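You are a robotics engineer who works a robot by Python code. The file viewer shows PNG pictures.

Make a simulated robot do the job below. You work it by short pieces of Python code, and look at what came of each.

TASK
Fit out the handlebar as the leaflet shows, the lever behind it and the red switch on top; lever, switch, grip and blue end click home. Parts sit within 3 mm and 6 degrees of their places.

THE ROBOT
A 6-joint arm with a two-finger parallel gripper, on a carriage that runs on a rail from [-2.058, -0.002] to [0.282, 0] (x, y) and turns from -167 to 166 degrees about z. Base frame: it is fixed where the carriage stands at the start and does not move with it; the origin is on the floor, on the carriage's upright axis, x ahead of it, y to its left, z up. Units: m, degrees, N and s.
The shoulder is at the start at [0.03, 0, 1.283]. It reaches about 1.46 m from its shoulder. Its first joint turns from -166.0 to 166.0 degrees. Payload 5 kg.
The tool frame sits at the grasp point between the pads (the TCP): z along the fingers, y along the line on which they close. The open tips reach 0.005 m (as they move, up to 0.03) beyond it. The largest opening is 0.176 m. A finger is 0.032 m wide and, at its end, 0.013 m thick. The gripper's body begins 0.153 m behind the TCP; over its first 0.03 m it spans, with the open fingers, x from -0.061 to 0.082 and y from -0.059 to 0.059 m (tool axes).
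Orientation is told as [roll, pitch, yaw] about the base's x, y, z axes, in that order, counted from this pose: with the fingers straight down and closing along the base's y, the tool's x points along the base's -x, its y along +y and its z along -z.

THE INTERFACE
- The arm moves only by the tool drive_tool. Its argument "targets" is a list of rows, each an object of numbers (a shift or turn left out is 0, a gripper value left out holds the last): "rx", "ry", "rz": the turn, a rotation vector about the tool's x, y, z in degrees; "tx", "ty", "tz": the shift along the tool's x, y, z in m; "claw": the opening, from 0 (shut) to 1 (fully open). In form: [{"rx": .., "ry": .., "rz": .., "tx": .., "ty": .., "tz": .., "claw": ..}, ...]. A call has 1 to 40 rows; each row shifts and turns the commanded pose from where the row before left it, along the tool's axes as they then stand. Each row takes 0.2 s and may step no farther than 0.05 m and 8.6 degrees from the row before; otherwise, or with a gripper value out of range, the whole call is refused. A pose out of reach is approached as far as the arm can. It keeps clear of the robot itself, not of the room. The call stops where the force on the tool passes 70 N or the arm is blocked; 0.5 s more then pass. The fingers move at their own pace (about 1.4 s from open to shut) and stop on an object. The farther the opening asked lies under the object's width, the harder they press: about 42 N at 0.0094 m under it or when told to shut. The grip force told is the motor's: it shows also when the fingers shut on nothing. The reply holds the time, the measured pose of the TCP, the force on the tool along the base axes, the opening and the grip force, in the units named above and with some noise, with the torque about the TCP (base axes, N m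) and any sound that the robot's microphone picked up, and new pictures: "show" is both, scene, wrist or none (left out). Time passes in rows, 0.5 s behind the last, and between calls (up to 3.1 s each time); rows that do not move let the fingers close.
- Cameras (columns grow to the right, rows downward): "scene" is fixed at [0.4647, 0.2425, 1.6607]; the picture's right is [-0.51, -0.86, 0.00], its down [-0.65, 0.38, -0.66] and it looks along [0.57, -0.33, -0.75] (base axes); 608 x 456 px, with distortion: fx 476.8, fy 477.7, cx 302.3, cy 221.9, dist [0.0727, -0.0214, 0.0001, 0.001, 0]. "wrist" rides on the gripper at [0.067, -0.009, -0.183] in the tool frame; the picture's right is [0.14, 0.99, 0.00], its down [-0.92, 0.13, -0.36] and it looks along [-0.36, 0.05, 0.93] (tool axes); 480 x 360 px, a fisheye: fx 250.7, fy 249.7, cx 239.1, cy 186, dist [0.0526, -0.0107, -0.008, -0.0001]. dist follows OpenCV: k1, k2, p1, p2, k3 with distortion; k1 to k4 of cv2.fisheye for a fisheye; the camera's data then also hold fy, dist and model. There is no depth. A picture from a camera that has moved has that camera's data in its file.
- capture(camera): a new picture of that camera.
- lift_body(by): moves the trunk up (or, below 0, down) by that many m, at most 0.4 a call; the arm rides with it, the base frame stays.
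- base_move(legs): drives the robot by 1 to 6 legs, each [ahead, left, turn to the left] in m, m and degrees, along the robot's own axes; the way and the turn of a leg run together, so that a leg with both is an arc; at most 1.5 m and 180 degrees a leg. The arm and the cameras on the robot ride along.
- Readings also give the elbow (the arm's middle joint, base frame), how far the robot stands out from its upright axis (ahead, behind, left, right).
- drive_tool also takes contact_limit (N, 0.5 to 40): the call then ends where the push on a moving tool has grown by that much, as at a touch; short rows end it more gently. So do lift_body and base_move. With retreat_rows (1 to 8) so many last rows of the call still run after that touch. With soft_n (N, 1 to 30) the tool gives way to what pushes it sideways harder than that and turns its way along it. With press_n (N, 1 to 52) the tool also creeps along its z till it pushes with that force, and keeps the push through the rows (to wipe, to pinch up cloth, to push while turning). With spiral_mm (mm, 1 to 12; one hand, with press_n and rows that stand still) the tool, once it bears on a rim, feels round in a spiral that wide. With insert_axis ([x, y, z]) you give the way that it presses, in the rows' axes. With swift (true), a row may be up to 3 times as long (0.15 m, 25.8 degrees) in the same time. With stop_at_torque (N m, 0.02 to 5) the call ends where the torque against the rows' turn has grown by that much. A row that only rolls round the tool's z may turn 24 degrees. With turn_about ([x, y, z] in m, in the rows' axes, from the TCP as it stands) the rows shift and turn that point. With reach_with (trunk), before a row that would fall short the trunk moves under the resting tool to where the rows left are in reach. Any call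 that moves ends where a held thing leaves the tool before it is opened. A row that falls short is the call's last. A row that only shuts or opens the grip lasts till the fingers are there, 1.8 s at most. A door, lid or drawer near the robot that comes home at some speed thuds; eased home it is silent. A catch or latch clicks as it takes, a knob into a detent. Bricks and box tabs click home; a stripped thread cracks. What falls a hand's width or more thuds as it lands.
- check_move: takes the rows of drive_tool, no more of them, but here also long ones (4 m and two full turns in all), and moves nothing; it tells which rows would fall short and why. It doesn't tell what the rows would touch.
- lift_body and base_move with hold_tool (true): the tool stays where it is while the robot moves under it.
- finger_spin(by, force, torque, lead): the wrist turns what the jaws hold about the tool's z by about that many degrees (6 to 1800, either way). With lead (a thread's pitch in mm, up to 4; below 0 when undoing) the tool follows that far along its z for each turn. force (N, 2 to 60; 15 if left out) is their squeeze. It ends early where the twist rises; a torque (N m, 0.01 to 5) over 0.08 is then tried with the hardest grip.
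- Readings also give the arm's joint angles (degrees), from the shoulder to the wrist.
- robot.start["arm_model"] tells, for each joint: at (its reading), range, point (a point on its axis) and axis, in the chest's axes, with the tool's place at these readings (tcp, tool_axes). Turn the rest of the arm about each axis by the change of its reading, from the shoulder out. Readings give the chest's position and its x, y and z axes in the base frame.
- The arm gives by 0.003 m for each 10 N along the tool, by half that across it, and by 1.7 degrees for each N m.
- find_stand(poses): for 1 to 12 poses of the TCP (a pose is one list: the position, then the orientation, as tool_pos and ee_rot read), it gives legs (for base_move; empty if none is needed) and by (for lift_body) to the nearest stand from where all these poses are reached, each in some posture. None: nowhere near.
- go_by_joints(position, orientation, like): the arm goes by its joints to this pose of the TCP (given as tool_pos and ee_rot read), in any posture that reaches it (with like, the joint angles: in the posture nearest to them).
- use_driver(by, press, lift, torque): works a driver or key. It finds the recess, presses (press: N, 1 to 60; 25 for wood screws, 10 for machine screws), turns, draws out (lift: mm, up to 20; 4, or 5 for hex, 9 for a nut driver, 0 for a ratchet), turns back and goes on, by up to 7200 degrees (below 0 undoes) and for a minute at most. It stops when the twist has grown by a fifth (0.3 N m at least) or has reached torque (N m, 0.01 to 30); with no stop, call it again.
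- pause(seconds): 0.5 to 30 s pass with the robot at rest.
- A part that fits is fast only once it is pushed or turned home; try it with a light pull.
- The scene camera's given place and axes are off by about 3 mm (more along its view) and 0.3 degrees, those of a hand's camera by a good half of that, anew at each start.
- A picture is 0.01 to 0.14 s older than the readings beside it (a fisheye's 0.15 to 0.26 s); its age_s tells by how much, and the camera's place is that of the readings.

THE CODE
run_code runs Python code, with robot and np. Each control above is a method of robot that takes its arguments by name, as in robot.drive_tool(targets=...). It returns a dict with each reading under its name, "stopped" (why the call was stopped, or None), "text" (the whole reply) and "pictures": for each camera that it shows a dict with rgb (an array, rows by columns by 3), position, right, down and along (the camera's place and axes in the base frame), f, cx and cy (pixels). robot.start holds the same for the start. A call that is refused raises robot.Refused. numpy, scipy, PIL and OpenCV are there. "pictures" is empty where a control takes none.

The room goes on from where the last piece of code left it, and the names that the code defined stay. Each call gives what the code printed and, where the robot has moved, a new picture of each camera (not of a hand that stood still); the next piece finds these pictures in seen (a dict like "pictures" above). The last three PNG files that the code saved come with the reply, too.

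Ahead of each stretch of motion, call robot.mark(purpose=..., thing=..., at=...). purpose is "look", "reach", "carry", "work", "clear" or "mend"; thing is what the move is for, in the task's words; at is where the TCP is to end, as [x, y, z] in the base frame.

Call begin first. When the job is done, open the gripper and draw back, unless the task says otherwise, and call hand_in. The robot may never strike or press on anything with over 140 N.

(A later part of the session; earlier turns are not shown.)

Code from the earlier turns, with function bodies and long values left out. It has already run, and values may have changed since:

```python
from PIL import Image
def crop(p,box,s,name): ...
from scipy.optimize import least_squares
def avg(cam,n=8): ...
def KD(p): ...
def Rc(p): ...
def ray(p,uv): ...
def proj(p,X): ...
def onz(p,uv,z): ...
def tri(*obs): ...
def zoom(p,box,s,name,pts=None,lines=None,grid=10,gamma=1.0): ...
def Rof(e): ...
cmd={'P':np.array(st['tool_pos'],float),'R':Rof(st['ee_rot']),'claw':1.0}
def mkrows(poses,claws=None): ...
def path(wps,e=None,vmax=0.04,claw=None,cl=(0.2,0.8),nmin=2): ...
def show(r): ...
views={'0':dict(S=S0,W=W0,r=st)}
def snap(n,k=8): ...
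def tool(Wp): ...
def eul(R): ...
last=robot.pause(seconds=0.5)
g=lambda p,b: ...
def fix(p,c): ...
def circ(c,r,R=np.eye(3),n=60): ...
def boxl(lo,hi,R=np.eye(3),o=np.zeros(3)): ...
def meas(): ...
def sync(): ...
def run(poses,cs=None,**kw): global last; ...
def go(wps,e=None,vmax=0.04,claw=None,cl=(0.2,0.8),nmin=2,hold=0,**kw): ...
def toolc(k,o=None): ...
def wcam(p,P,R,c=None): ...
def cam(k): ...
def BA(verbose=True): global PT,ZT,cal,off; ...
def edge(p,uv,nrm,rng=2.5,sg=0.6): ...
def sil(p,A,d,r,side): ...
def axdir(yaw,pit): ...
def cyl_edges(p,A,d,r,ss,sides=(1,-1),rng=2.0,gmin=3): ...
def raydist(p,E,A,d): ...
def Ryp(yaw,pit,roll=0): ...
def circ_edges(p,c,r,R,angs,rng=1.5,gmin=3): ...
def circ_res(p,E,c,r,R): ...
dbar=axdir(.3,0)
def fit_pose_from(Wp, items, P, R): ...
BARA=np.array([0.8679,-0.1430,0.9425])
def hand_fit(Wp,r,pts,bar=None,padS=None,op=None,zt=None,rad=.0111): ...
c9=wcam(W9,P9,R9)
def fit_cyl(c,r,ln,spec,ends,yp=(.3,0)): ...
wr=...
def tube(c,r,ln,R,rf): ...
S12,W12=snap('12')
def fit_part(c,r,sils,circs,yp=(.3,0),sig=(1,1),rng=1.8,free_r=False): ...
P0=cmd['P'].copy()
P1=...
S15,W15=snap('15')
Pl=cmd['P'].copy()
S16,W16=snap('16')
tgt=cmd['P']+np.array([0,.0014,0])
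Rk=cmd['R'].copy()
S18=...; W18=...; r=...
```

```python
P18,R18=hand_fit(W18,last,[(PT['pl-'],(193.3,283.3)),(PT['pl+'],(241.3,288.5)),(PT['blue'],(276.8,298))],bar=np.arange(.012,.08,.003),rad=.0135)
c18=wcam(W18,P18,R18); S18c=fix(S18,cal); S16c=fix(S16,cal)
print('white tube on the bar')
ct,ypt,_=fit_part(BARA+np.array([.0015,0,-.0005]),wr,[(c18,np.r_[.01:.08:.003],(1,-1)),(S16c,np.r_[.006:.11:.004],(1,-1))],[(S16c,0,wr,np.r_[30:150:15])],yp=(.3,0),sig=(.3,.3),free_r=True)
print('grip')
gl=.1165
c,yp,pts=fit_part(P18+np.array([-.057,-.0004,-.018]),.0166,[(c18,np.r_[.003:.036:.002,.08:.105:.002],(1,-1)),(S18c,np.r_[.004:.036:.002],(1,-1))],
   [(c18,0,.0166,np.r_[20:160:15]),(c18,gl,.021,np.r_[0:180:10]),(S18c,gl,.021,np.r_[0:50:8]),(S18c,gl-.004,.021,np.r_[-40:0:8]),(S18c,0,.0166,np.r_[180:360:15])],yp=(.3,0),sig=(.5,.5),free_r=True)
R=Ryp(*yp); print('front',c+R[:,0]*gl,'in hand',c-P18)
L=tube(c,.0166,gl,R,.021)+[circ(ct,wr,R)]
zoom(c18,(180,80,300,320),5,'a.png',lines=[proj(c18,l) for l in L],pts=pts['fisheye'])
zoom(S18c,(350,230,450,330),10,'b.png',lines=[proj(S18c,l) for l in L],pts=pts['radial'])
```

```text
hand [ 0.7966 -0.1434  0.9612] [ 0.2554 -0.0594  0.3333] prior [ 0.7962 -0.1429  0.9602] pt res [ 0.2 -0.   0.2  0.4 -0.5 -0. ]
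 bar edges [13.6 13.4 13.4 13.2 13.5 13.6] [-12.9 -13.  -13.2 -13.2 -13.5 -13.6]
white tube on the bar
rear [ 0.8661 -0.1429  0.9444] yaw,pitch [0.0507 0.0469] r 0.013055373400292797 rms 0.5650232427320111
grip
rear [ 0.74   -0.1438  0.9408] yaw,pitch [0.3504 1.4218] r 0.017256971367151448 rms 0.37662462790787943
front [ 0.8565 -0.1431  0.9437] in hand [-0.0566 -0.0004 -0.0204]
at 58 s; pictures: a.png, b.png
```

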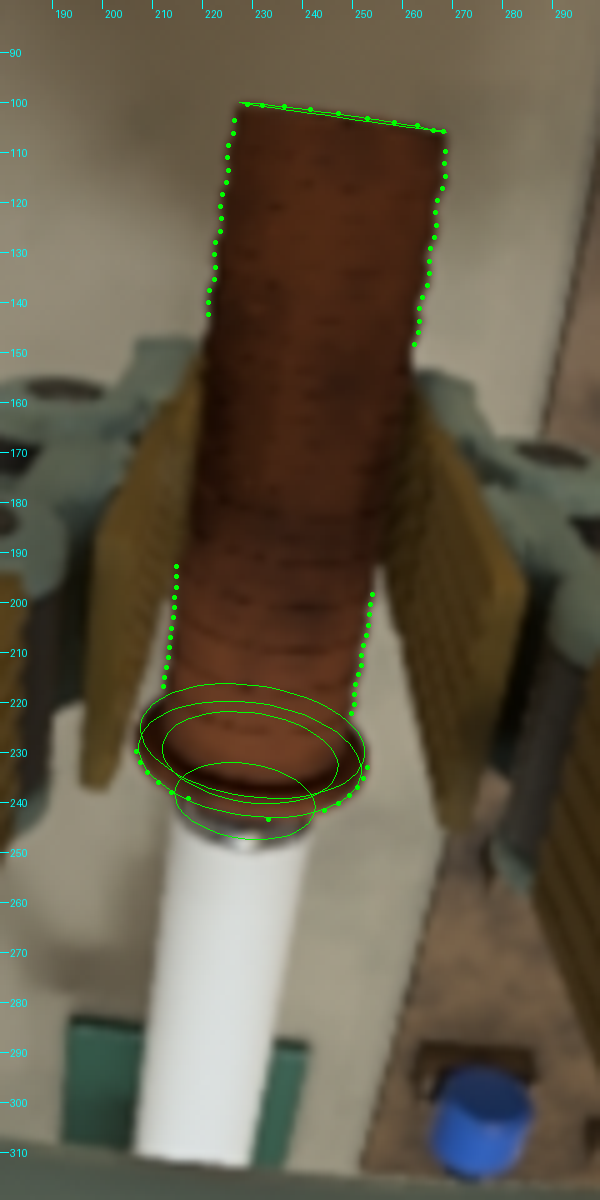

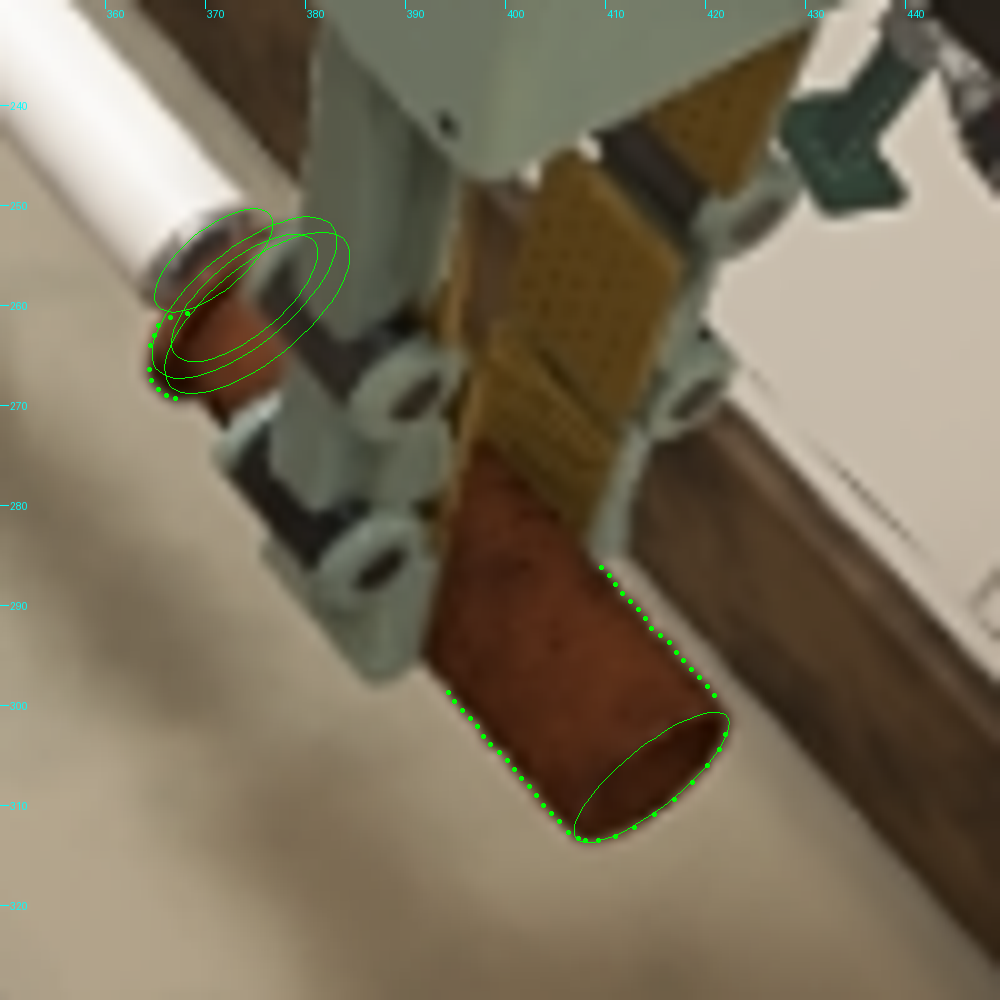

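```python
P16,R16=hand_fit(W16,views['16']['r'],[(PT['pl+'],(110.5,155.3)),(PT['pl-'],(46.3,149.3))])
c16=wcam(W16,P16,R16); Sc=cam('S'); c6=cam('W6')
def fit_grip(c,dims,sils,circs,yp,sig,sd):
    x=np.r_[c,np.array(yp)/1e3,dims]; x0=x.copy()
    for it in range(3):
        R=Ryp(*x[3:5]*1e3); d=R[:,0]; g=lambda x,w:{'rear':(0,x[5]),'ff':(x[6],x[7]),'fr':(x[6]-.004,x[7])}[w]
        ES=[(k,cyl_edges(k,x[:3],d,x[5],ss,s_,rng=1.5,gmin=2)) for k,ss,s_ in sils]
        EC=[(k,w,circ_edges(k,x[:3]+d*g(x,w)[0],g(x,w)[1],R,a,1.2)) for k,w,a in circs]
        def f(x):
            R=Ryp(*x[3:5]*1e3); d=R[:,0]; q=[]
            for k,E in ES:
                if len(E): q.append((np.abs(raydist(k,E,x[:3],d))-x[5])*k['f']/np.linalg.norm(k['position']-c))
            for k,w,E in EC:
                if len(E): q.append(circ_res(k,E,x[:3]+d*g(x,w)[0],g(x,w)[1],R))
            return np.concatenate(q+[(x[3:5]-x0[3:5])*1e3/np.array(sig)*.5,(x[5:]-x0[5:])/sd*.5])
        s=least_squares(f,x,x_scale=1e-3,loss='soft_l1',f_scale=.3); x=s.x
    print('rear',x[:3],'yp',x[3:5]*1e3,'dims',x[5:],'front',x[:3]+Ryp(*x[3:5]*1e3)[:,0]*x[6],np.std(s.fun)); return x
xa=fit_grip(np.array([.9965,.0372,.8396]),[.017,.1165,.0215],[(c16,np.r_[.003:.105:.003],(1,-1)),(Sc,np.r_[.004:.1:.004],(1,-1))],[(c16,'rear',np.r_[20:160:15]),(c16,'ff',np.r_[0:180:10]),(Sc,'ff',np.r_[10:150:10]),(Sc,'rear',np.r_[180:360:15])],(.2,0),(.3,.01),.003)
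xb=fit_grip(np.array([.74,-.1438,.942]),xa[5:],[(c18,np.r_[.003:.036:.002,.08:.105:.002],(1,-1)),(S18c,np.r_[.004:.036:.002],(1,-1))],[(c18,'rear',np.r_[20:160:15]),(c18,'ff',np.r_[0:180:10]),(S18c,'ff',np.r_[0:50:8]),(S18c,'fr',np.r_[-40:0:8]),(S18c,'rear',np.r_[180:360:15])],(.3,0),(.5,.5),.0003)
print('in hand at grasp',xa[:3]-P16,'now',xb[:3]-P18)
```

```text
hand [1.0543 0.0348 0.8585] [0.1769 0.1631 0.0232] prior [1.0534 0.0357 0.858 ] pt res [-0.3  0.3  0.  -0.1]
rear [0.9964 0.0361 0.8398] yp [0.0216 0.0001] dims [0.0171 0.1167 0.0216] front [1.1132 0.0361 0.8398] 0.5284727811450776
rear [ 0.7402 -0.1438  0.9411] yp [0.3809 0.3522] dims [0.0173 0.1167 0.0218] front [ 0.857  -0.143   0.9418] 0.24147436385534163
in hand at grasp [-0.0578  0.0013 -0.0187] now [-0.0564 -0.0004 -0.0201]
at 58 s; pictures: none, as the robot has not moved
```

```python
P0=cmd['P'].copy(); Rk=cmd['R'].copy(); corr=np.array([0,-.0003,.0003])
robot.mark(purpose='work',thing='grip',at=list(P0+corr+dbar*.05))
r=run([(P0+corr+dbar*s,Rk) for s in(.004,.008,.011,.014,.017,.021,.025,.03,.035,.04,.045,.05)],contact_limit=10)
```

```text
{'stopped': None, 'time': 61.1, 'tool_pos': [0.8479, -0.143, 0.9597], 'ee_rot': [0.2, 0.1, 0.3], 'contact_force': [-1.0, 1.2, 0.8], 'wrist_torque': [-0.01, 0.04, -0.01], 'opening': 0.0331, 'grip_force': 42.3}
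  meas [ 0.847  -0.1425  0.9612] [0.2428 0.1713 0.2809] aim [ 0.846  -0.1418  0.9623] diff mm [ 0.99 -0.64 -1.06]
at 61 s; pictures: scene, wrist
```

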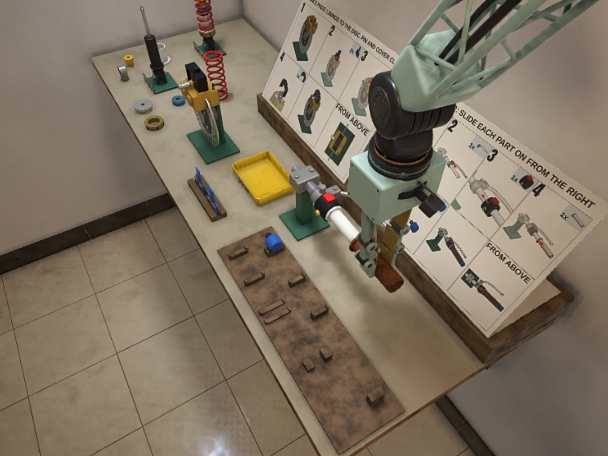

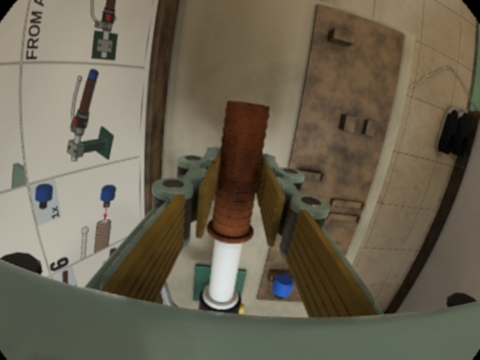

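```python
P0=cmd['P'].copy()
robot.mark(purpose='work',thing='grip',at=list(P0+dbar*(0.929-P0[0])))
r=go([P0+dbar*(0.916-P0[0])],vmax=0.018)
if not r['stopped'] and np.linalg.norm(r['contact_force'])<15:
    P1=cmd['P'].copy(); Rk=cmd['R'].copy()
    r=run([(P1+dbar*s,Rk) for s in np.r_[.004,.007,np.arange(.009,.026,.002)]],contact_limit=28)
S19,W19=snap('19')
zoom(W19,(180,70,300,320),4,'a.png',gamma=.8)
zoom(W19,(195,200,275,280),12,'b.png',gamma=.7)
```

```text
{'stopped': None, 'time': 62.6, 'tool_pos': [0.9158, -0.1434, 0.9606], 'ee_rot': [0.2, 0.1, 0.3], 'contact_force': [0.2, 1.8, 0.4], 'wrist_torque': [0.06, 0.06, -0.03], 'opening': 0.0331, 'grip_force': 41.7}
  meas [ 0.9157 -0.1439  0.9608] [0.1642 0.2462 0.2899] aim [ 0.916  -0.1415  0.9623] diff mm [-0.25 -2.45 -1.47]
{'stopped': "stopped in row 10: the force on the tool changed by as much as was asked; the commanded pose now lies on the row's line, as far along as the tool got", 'time': 65.2, 'tool_pos': [0.9282, -0.1419, 0.9612], 'ee_rot': [0.4, 0.3, 0.0], 'contact_force': [-6.0, 0.8, 4.2], 'wrist_torque': [0.02, -0.03, -0.01], 'opening': 0.0331, 'grip_force': 42.1}
  > heard: snap
  > stopped in row 10: the force on the tool changed by as much as was asked; the commanded pose now lies on the row's line, as far along as the tool got
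  meas [ 0.9262 -0.1424  0.9603] [0.3653 0.3394 0.0542] aim [ 0.941  -0.1413  0.9623] diff mm [-14.81  -1.01  -2.04]
at 65 s; pictures: scene, wrist, a.png, b.png
```

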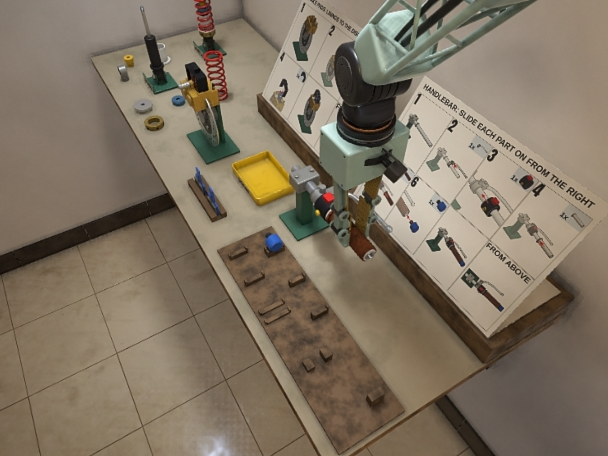

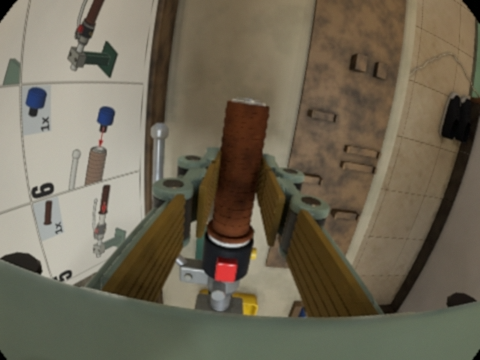

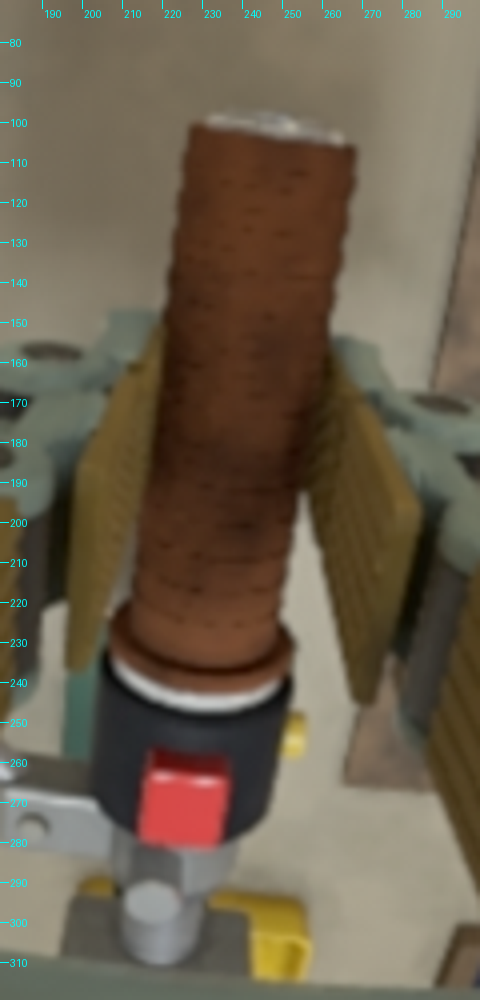

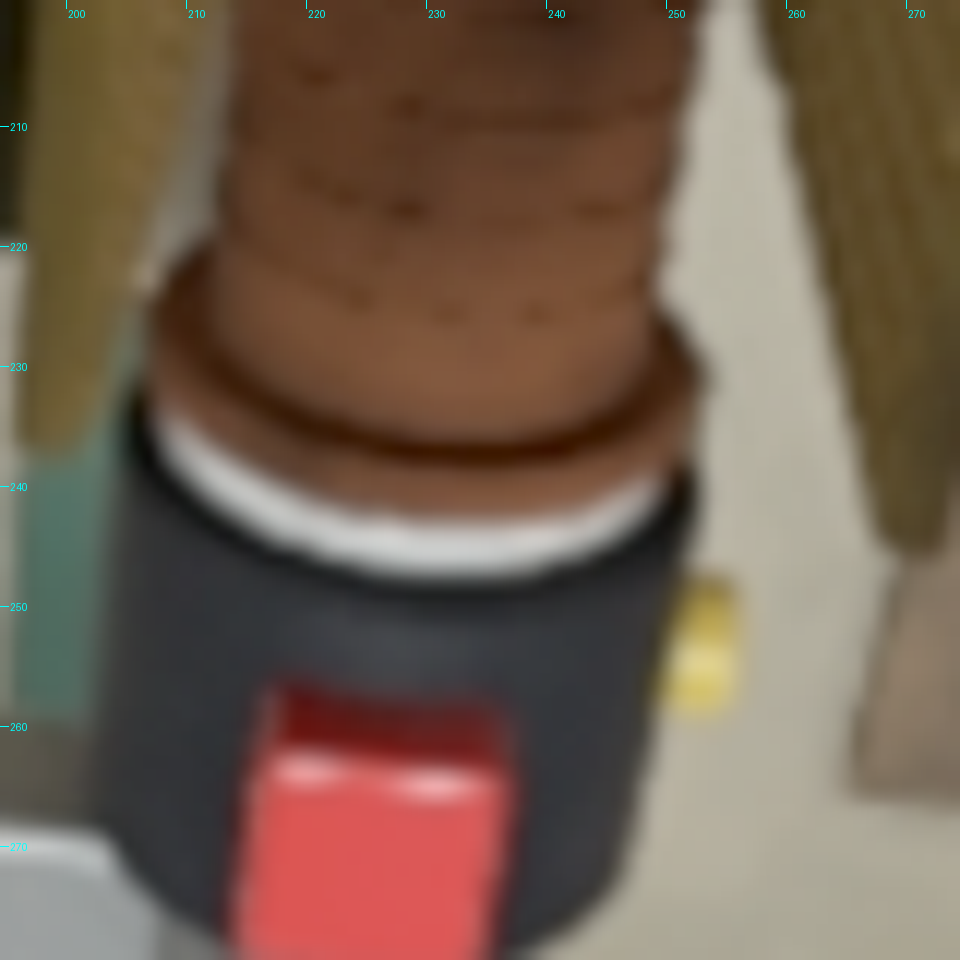

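```python
cmd['R']=Rk.copy(); cmd['P']=P1+dbar*(0.928-P1[0])
Ph=cmd['P'].copy()
robot.mark(purpose='work',thing='grip',at=list(Ph-dbar*.003))
r=run([(Ph-dbar*s,Rk) for s in (.0012,.0024,.003,.003,.003)])
S20,W20=snap('20')
zoom(W20,(195,200,275,280),12,'b.png',gamma=.7)
```

```text
{'stopped': None, 'time': 66.2, 'tool_pos': [0.9253, -0.1427, 0.962], 'ee_rot': [0.4, 0.3, 0.0], 'contact_force': [-0.3, 0.5, 0.8], 'wrist_torque': [-0.02, 0.04, -0.02], 'opening': 0.0331, 'grip_force': 41.0}
  > mean force: [-0.09, 0.95, 0.08]
  meas [ 0.9257 -0.1427  0.9612] [0.3629 0.3819 0.1158] aim [ 0.925  -0.1414  0.9623] diff mm [ 0.74 -1.26 -1.09]
at 66 s; pictures: scene, wrist, b.png
```

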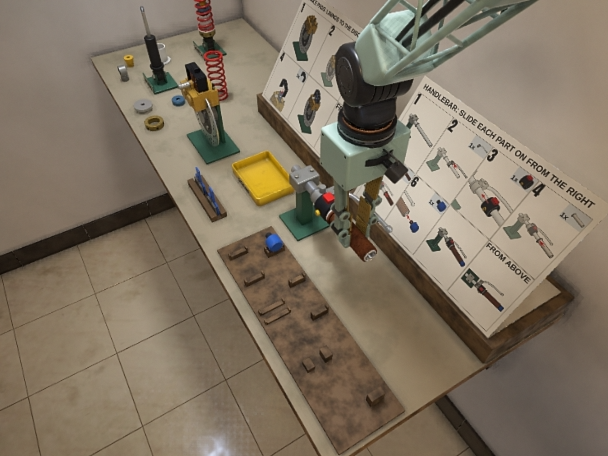

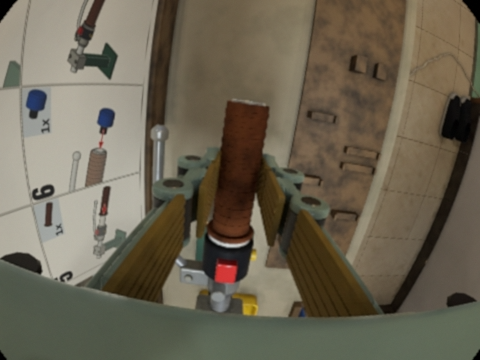

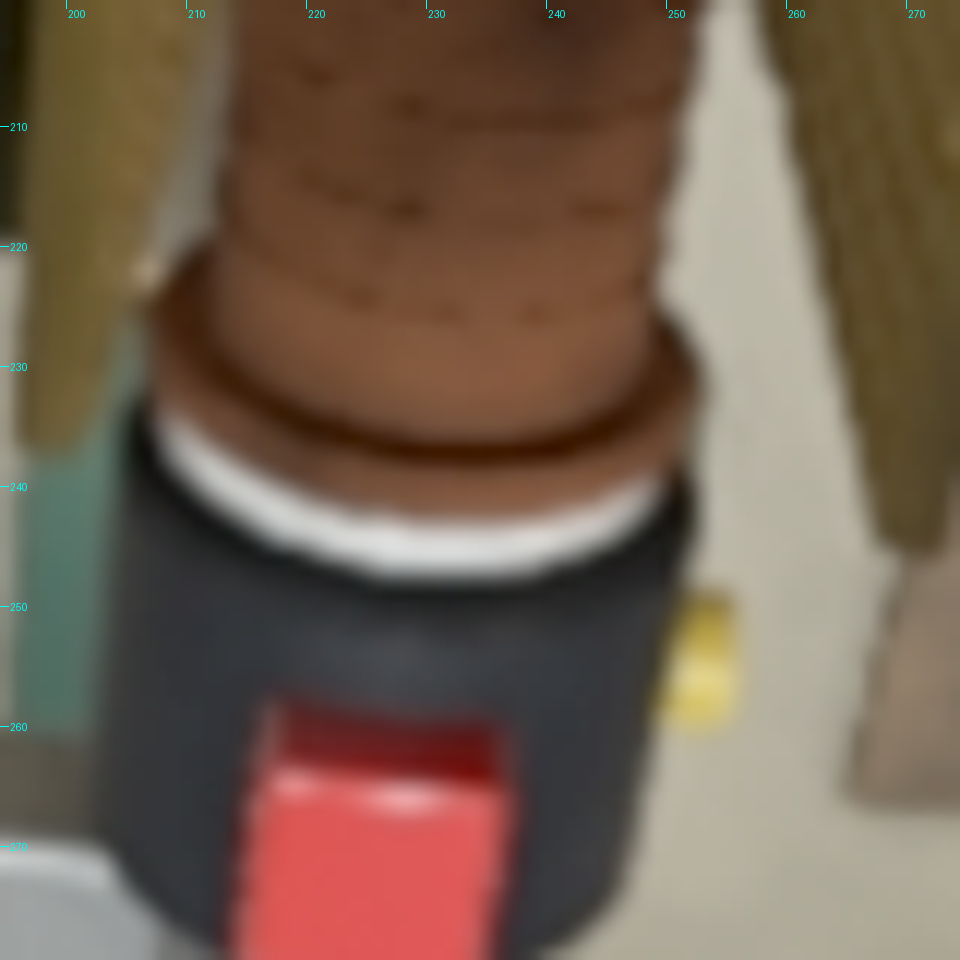

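```python
robot.mark(purpose='work',thing='grip',at=list(Ph))
r=run([(Ph-dbar*s,Rk) for s in (.0012,0.0,0.0,0.0)])
S21,W21=snap('21')
P12,R12=hand_fit(W12,views['12']['r'],[(PT['pl+'],(172.5,262.5))])
c12=wcam(W12,P12,R12); c4=cam('W4'); Sc=cam('S')
x=np.array([1.052,-.0383,.838,.0155,.026]); R=Ryp(.2,0); d=R[:,0]
for it in range(4):
    EC=[(k,e,circ_edges(k,x[:3]+d*x[4]*e,x[3],R,a,1.5)) for k,e,a in[(Sc,0,np.r_[180:360:15]),(Sc,1,np.r_[10:50:10,110:160:10]),(c4,0,np.r_[200:350:15]),(c4,1,np.r_[20:60:10,120:170:10]),(c6,0,np.r_[30:170:15]),(c6,1,np.r_[10:110:15]),(c9,0,np.r_[200:350:15])]]
    ES=[(k,cyl_edges(k,x[:3],d,x[3],np.arange(.004,.022,.003))) for k in(Sc,c4,c6,c9)]
    s=least_squares(lambda x:np.concatenate([circ_res(k,E,x[:3]+d*x[4]*e,x[3],R) for k,e,E in EC if len(E)]+[(np.abs(raydist(k,E,x[:3],d))-x[3])*k['f']/np.linalg.norm(k['position']-x[:3]) for k,E in ES if len(E)]),x,x_scale=1e-3,loss='soft_l1',f_scale=.3); x=s.x; print(x,np.std(s.fun))
bl=x.copy()
L=[circ(x[:3],x[3],R),circ(x[:3]+d*x[4],x[3],R),circ(x[:3]+d*(x[4]+.018),.008,R)]
im=Image.new('RGB',(1200,800))
for i,k in enumerate((Sc,c4,c6,c12,c16,c9)):
    u=proj(k,x[:3]+d*.018).astype(int); im.paste(zoom(k,(u[0]-25,u[1]-25,u[0]+25,u[1]+25),8,None,gamma=.6,lines=[proj(k,l) for l in L]),(400*(i%3),400*(i//3)))
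im.save('a.png')
zoom(W21,(195,200,275,280),12,'b.png',gamma=.7)
```

```text
{'stopped': None, 'time': 67.1, 'tool_pos': [0.9276, -0.142, 0.9613], 'ee_rot': [0.4, 0.2, -0.1], 'contact_force': [-4.5, -0.4, 1.3], 'wrist_torque': [0.02, 0.09, -0.01], 'opening': 0.0331, 'grip_force': 41.5}
  > mean force: [-3.56, 0.15, 3.14]
  meas [ 0.9277 -0.1429  0.9614] [0.3151 0.3489 0.0614] aim [ 0.928  -0.1414  0.9623] diff mm [-0.35 -1.49 -0.86]
hand [ 0.9268 -0.0377  0.8587] [ 0.2186 -0.098   0.4647] prior [ 0.9256 -0.0374  0.8576] pt res [-0.1  0.4]
[ 1.0515 -0.0378  0.8404  0.0161  0.0224] 0.34986500096031714
[ 1.0514 -0.0378  0.8406  0.0161  0.0216] 0.2553002709314629
[ 1.0514 -0.0378  0.8406  0.016   0.0216] 0.25830594087752434
[ 1.0514 -0.0378  0.8406  0.016   0.0216] 0.25604336038630787
at 67 s; pictures: scene, wrist, a.png, b.png
```

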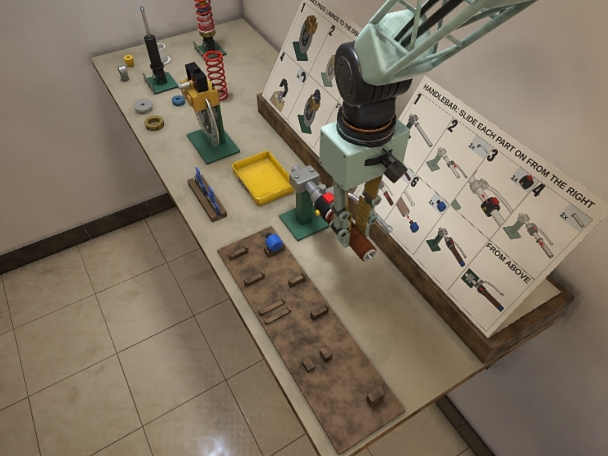

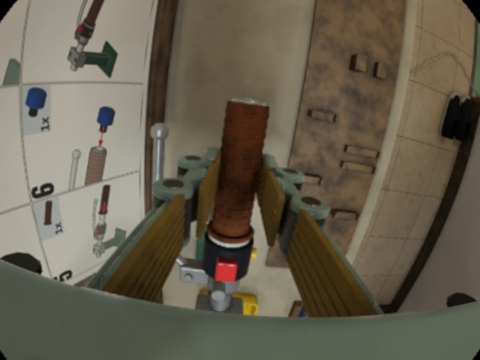

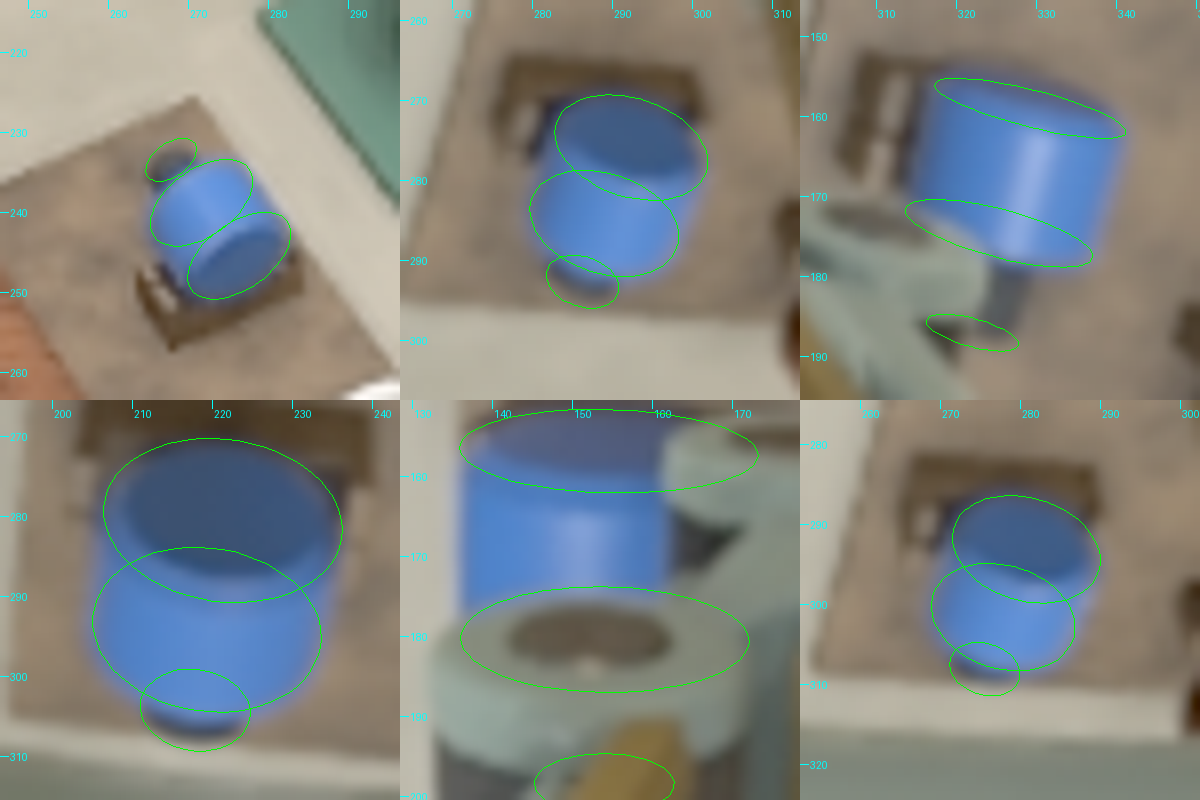

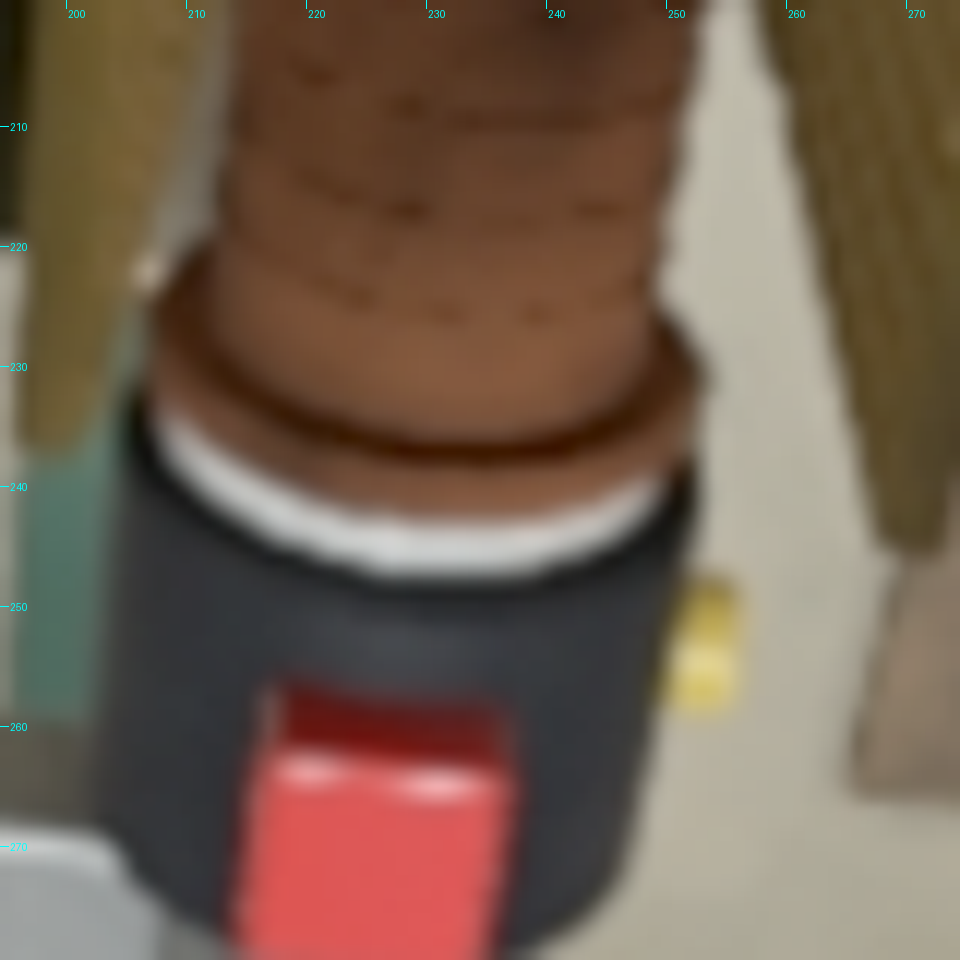

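```python
X,e=tri((Sc,(267,249)),(c4,(278.7,273)),(c6,(311.7,162)),(c9,(268.3,290))); print('rail top',X,e)
zt=max(0.860,X[2]+0.0275+0.003); print(zt)
Pl=cmd['P']-dbar*0.0004
robot.mark(purpose='clear',thing='grip',at=list(Pl+[0,0,.05]))
r=run([(Pl,cmd['R']),(Pl,cmd['R'])],[0.30,0.30])
robot.mark(purpose='reach',thing='blue end',at=[1.053,-0.0368,zt+.001])
r=go([Pl+[0,0,.038],[0.95,-0.11,1.02],[1.025,-0.045,0.995],[1.052,-0.0368,0.92],[1.053,-0.0368,zt+.001]],e=[0,0,0.3],vmax=0.04,hold=3)
S22,W22=snap('22')
zoom(W22,(190,130,290,230),10,'a.png',gamma=.7)
zoom(S22,(300,170,400,270),10,'b.png',gamma=.9)
```

```text
rail top [ 1.0826 -0.042   0.7951] [array([ 5.4, -1.1]), array([ 2.7, -1.4]), array([-0.2,  8.4]), array([ 3.3, -2.8])]
0.86
{'stopped': None, 'time': 68.7, 'tool_pos': [0.9279, -0.1418, 0.9609], 'ee_rot': [0.4, 0.3, 0.0], 'contact_force': [0.2, 0.2, -0.2], 'wrist_torque': [-0.03, -0.01, 0.0], 'opening': 0.0534, 'grip_force': 0.1}
  meas [ 0.9282 -0.1426  0.9595] [0.3126 0.3474 0.0797] aim [ 0.9276 -0.1414  0.9623] diff mm [ 0.56 -1.18 -2.76]
{'stopped': None, 'time': 71.7, 'tool_pos': [1.053, -0.0355, 0.8608], 'ee_rot': [0.3, 0.1, 0.0], 'contact_force': [0.2, -0.5, -0.4], 'wrist_torque': [0.01, 0.0, -0.01], 'opening': 0.0534, 'grip_force': 0.1}
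  > mean force: [0.31, 0.07, -0.5]
  meas [ 1.0535 -0.0356  0.8605] [0.3323 0.1435 0.1478] aim [ 1.053  -0.0368  0.861 ] diff mm [ 0.5   1.15 -0.52]
at 72 s; pictures: scene, wrist, a.png, b.png
```

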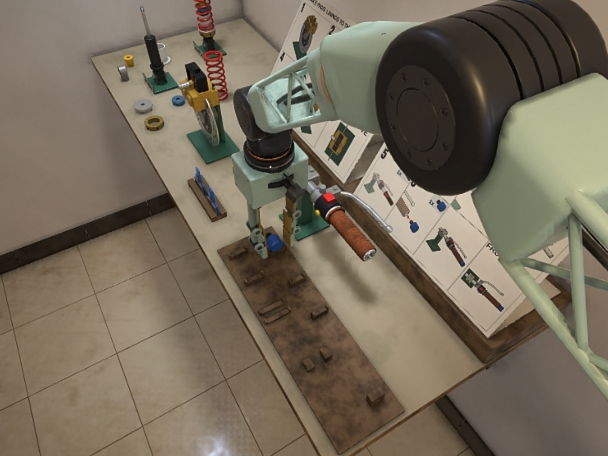

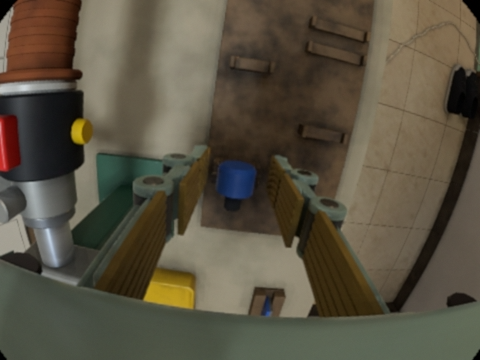

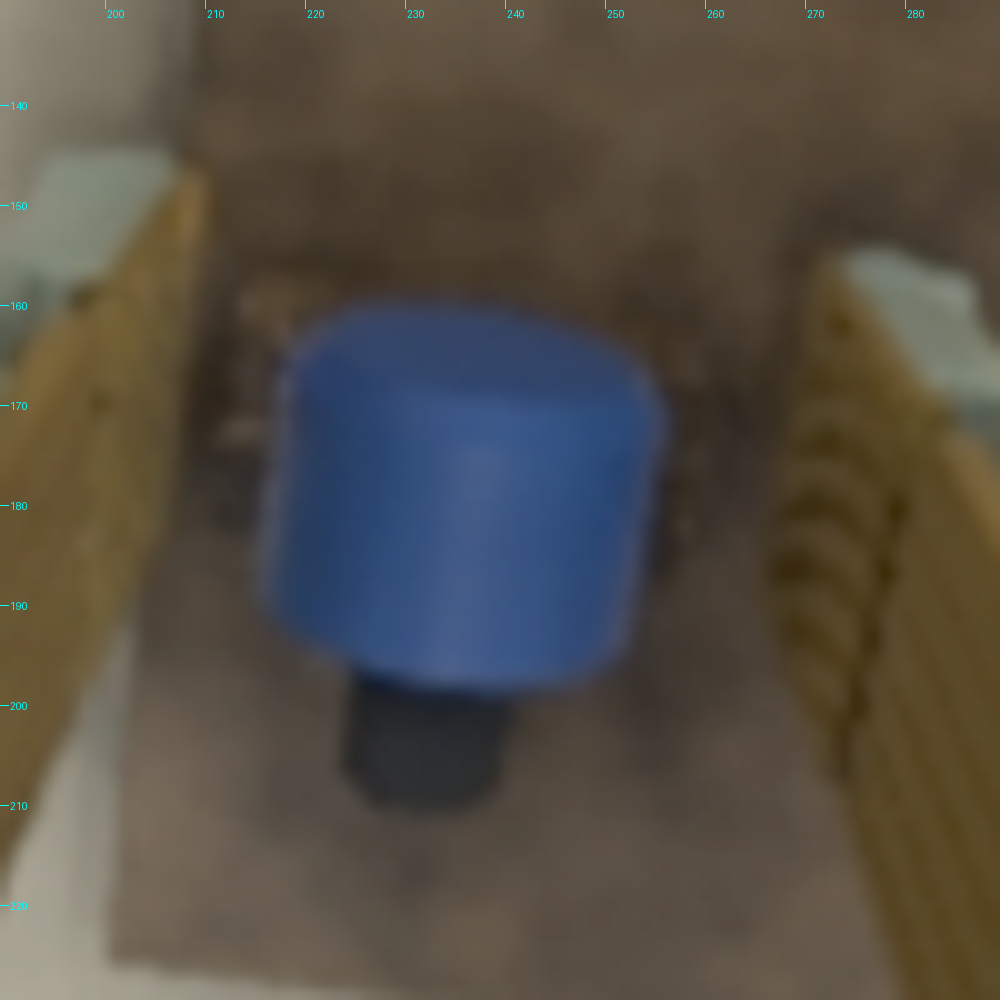

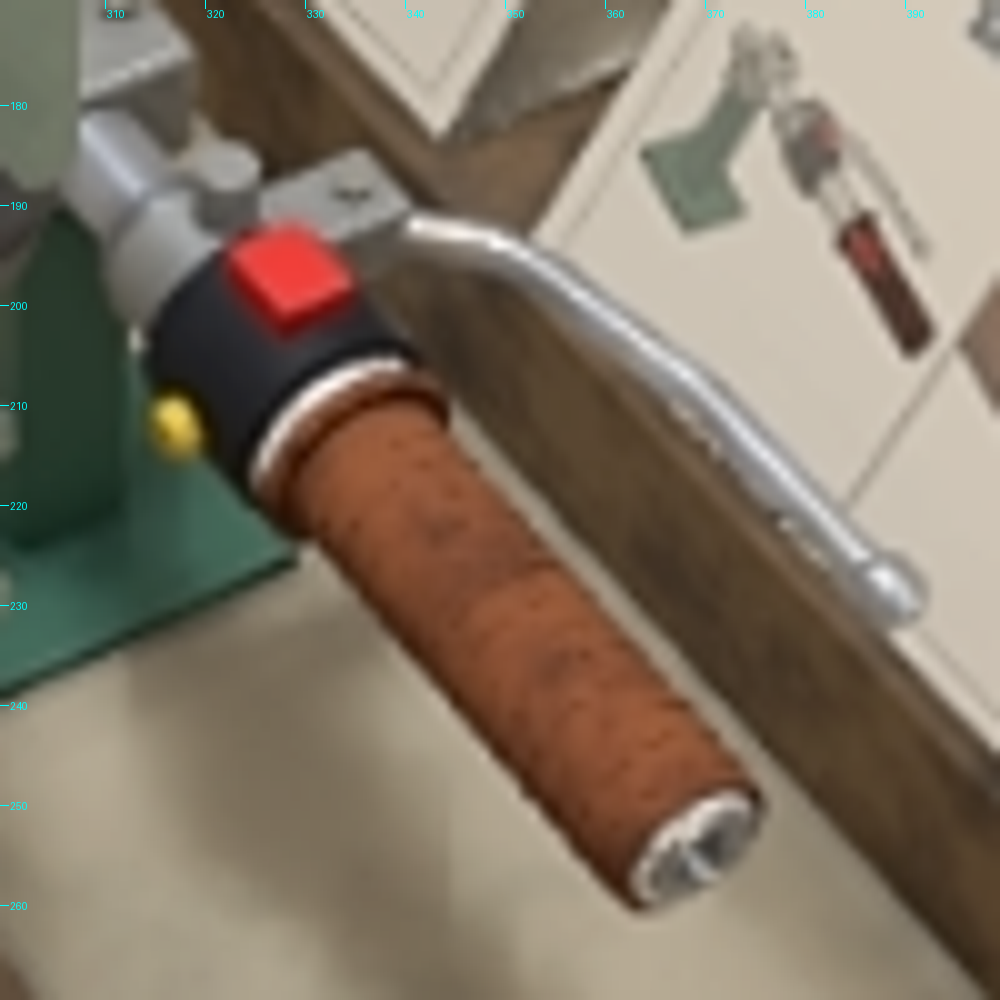

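```python
P,R=tool(W22); Rb=Ryp(.2,0)
P22=fit_pose_from(W22,[(bl[:3]+Rb[:,0]*bl[4],bl[3],Rb,np.r_[10:170:12])],(P+np.array(last['tool_pos']))/2,R); print(P22)
c22=wcam(W22,P22,R)
print('rail -y',tri((c4,(278.7,273)),(c6,(311.7,162)),(c9,(268.3,290)),(c22,(213.5,166))))
print('rail +y on y=-0.019',[(z,onz(Sc,(267,249),z)) for z in(.82,.825,.83)])
print('body sides',onz(c22,(216.7,180),.8405),onz(c22,(254.3,180),.8405),'stem',onz(c22,(224,203),.8405),onz(c22,(240.2,203),.8405),'tip',onz(c22,(231.5,210.7),.8465))
zoom(W22,(0,40,130,290),5,'a.png',gamma=.7)
```

```text
[ 1.0533 -0.0367  0.8608]
rail -y (array([ 1.0594, -0.0573,  0.8276]), [array([-0. ,  0.3]), array([-0.4, -2.2]), array([-0.4,  0.1]), array([1.4, 2.5])])
rail +y on y=-0.019 [(0.82, array([ 1.0681, -0.022 ,  0.82  ])), (0.825, array([ 1.0645, -0.0205,  0.825 ])), (0.83, array([ 1.061 , -0.0189,  0.83  ]))]
body sides [ 1.0654 -0.054   0.8405] [ 1.0609 -0.0217  0.8405] stem [ 1.0865 -0.0451  0.8405] [ 1.0845 -0.0307  0.8405] tip [ 1.0903 -0.0377  0.8465]
at 72 s; pictures: a.png
```

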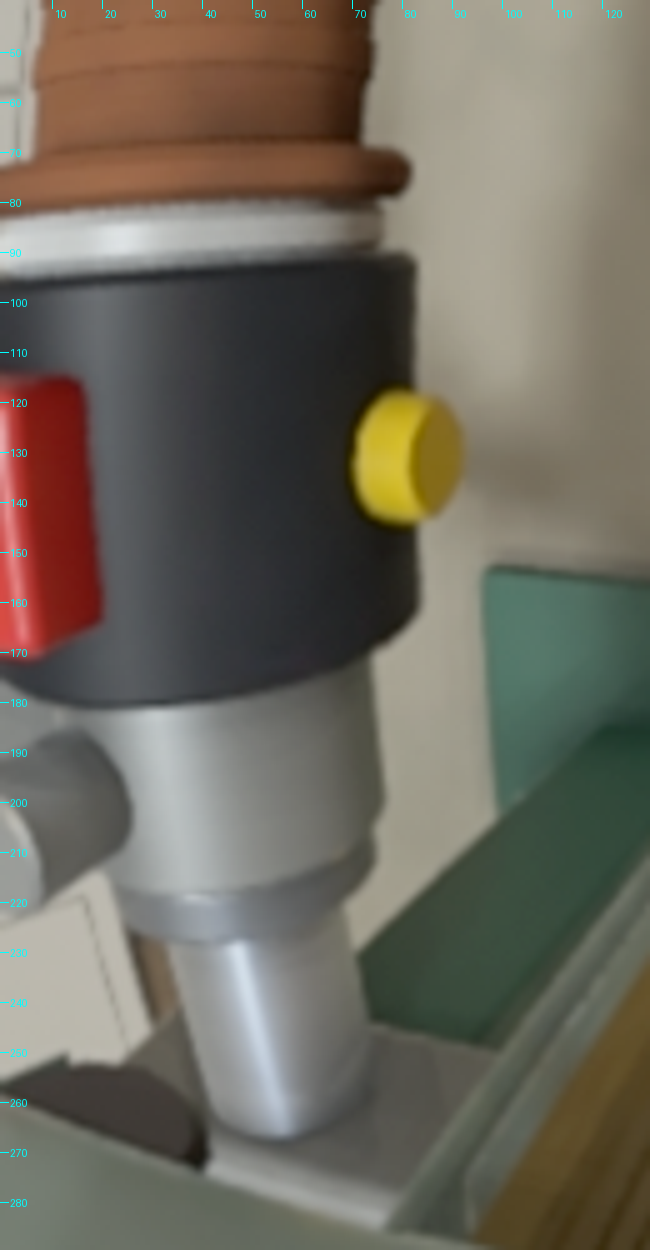

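```python
tgt=cmd['P']+np.array([0.0003,-.0012,0]); Rk=cmd['R'].copy()
r=run([(tgt,Rk)]*4,[0.225,0,0,0])
S23,W23=snap('23')
zoom(W23,(190,130,290,230),10,'c.png',gamma=.7)
if 0.028<r['opening']<0.036:
    robot.mark(purpose='carry',thing='blue end',at=[0.821,-0.1422,0.964])
    r=go([tgt+[-.003,0,.03],[0.94,-0.04,0.935],[0.83,-0.08,0.96],[0.814,-0.133,0.964],[0.821,-0.1422,0.964]],e=[0,0,0.3],vmax=0.04,hold=3)
    S24,W24=snap('24',12)
    zoom(W24,(180,140,300,320),6,'a.png',gamma=.8)
    zoom(S24,(345,225,425,305),13,'b.png',gamma=.7)
```

```text
{'stopped': None, 'time': 72.7, 'tool_pos': [1.0538, -0.0373, 0.8611], 'ee_rot': [0.3, 0.1, 0.0], 'contact_force': [-0.4, 0.0, 0.4], 'wrist_torque': [0.04, 0.03, -0.01], 'opening': 0.0314, 'grip_force': 42.0}
  > mean force: [-0.09, 0.16, 0.83]
  meas [ 1.0542 -0.0376  0.8606] [0.1473 0.1475 0.1277] aim [ 1.0533 -0.038   0.861 ] diff mm [ 0.89  0.44 -0.35]
{'stopped': None, 'time': 75.8, 'tool_pos': [0.8208, -0.1442, 0.9637], 'ee_rot': [0.3, 0.1, 0.0], 'contact_force': [-0.4, 0.0, 0.1], 'wrist_torque': [0.04, -0.01, -0.01], 'opening': 0.0314, 'grip_force': 41.2}
  > mean force: [0.05, -0.34, -0.7]
  meas [ 0.8197 -0.1449  0.9635] [0.189  0.1982 0.1604] aim [ 0.821  -0.1422  0.964 ] diff mm [-1.28 -2.69 -0.51]
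at 76 s; pictures: scene, wrist, c.png, a.png, b.png
```

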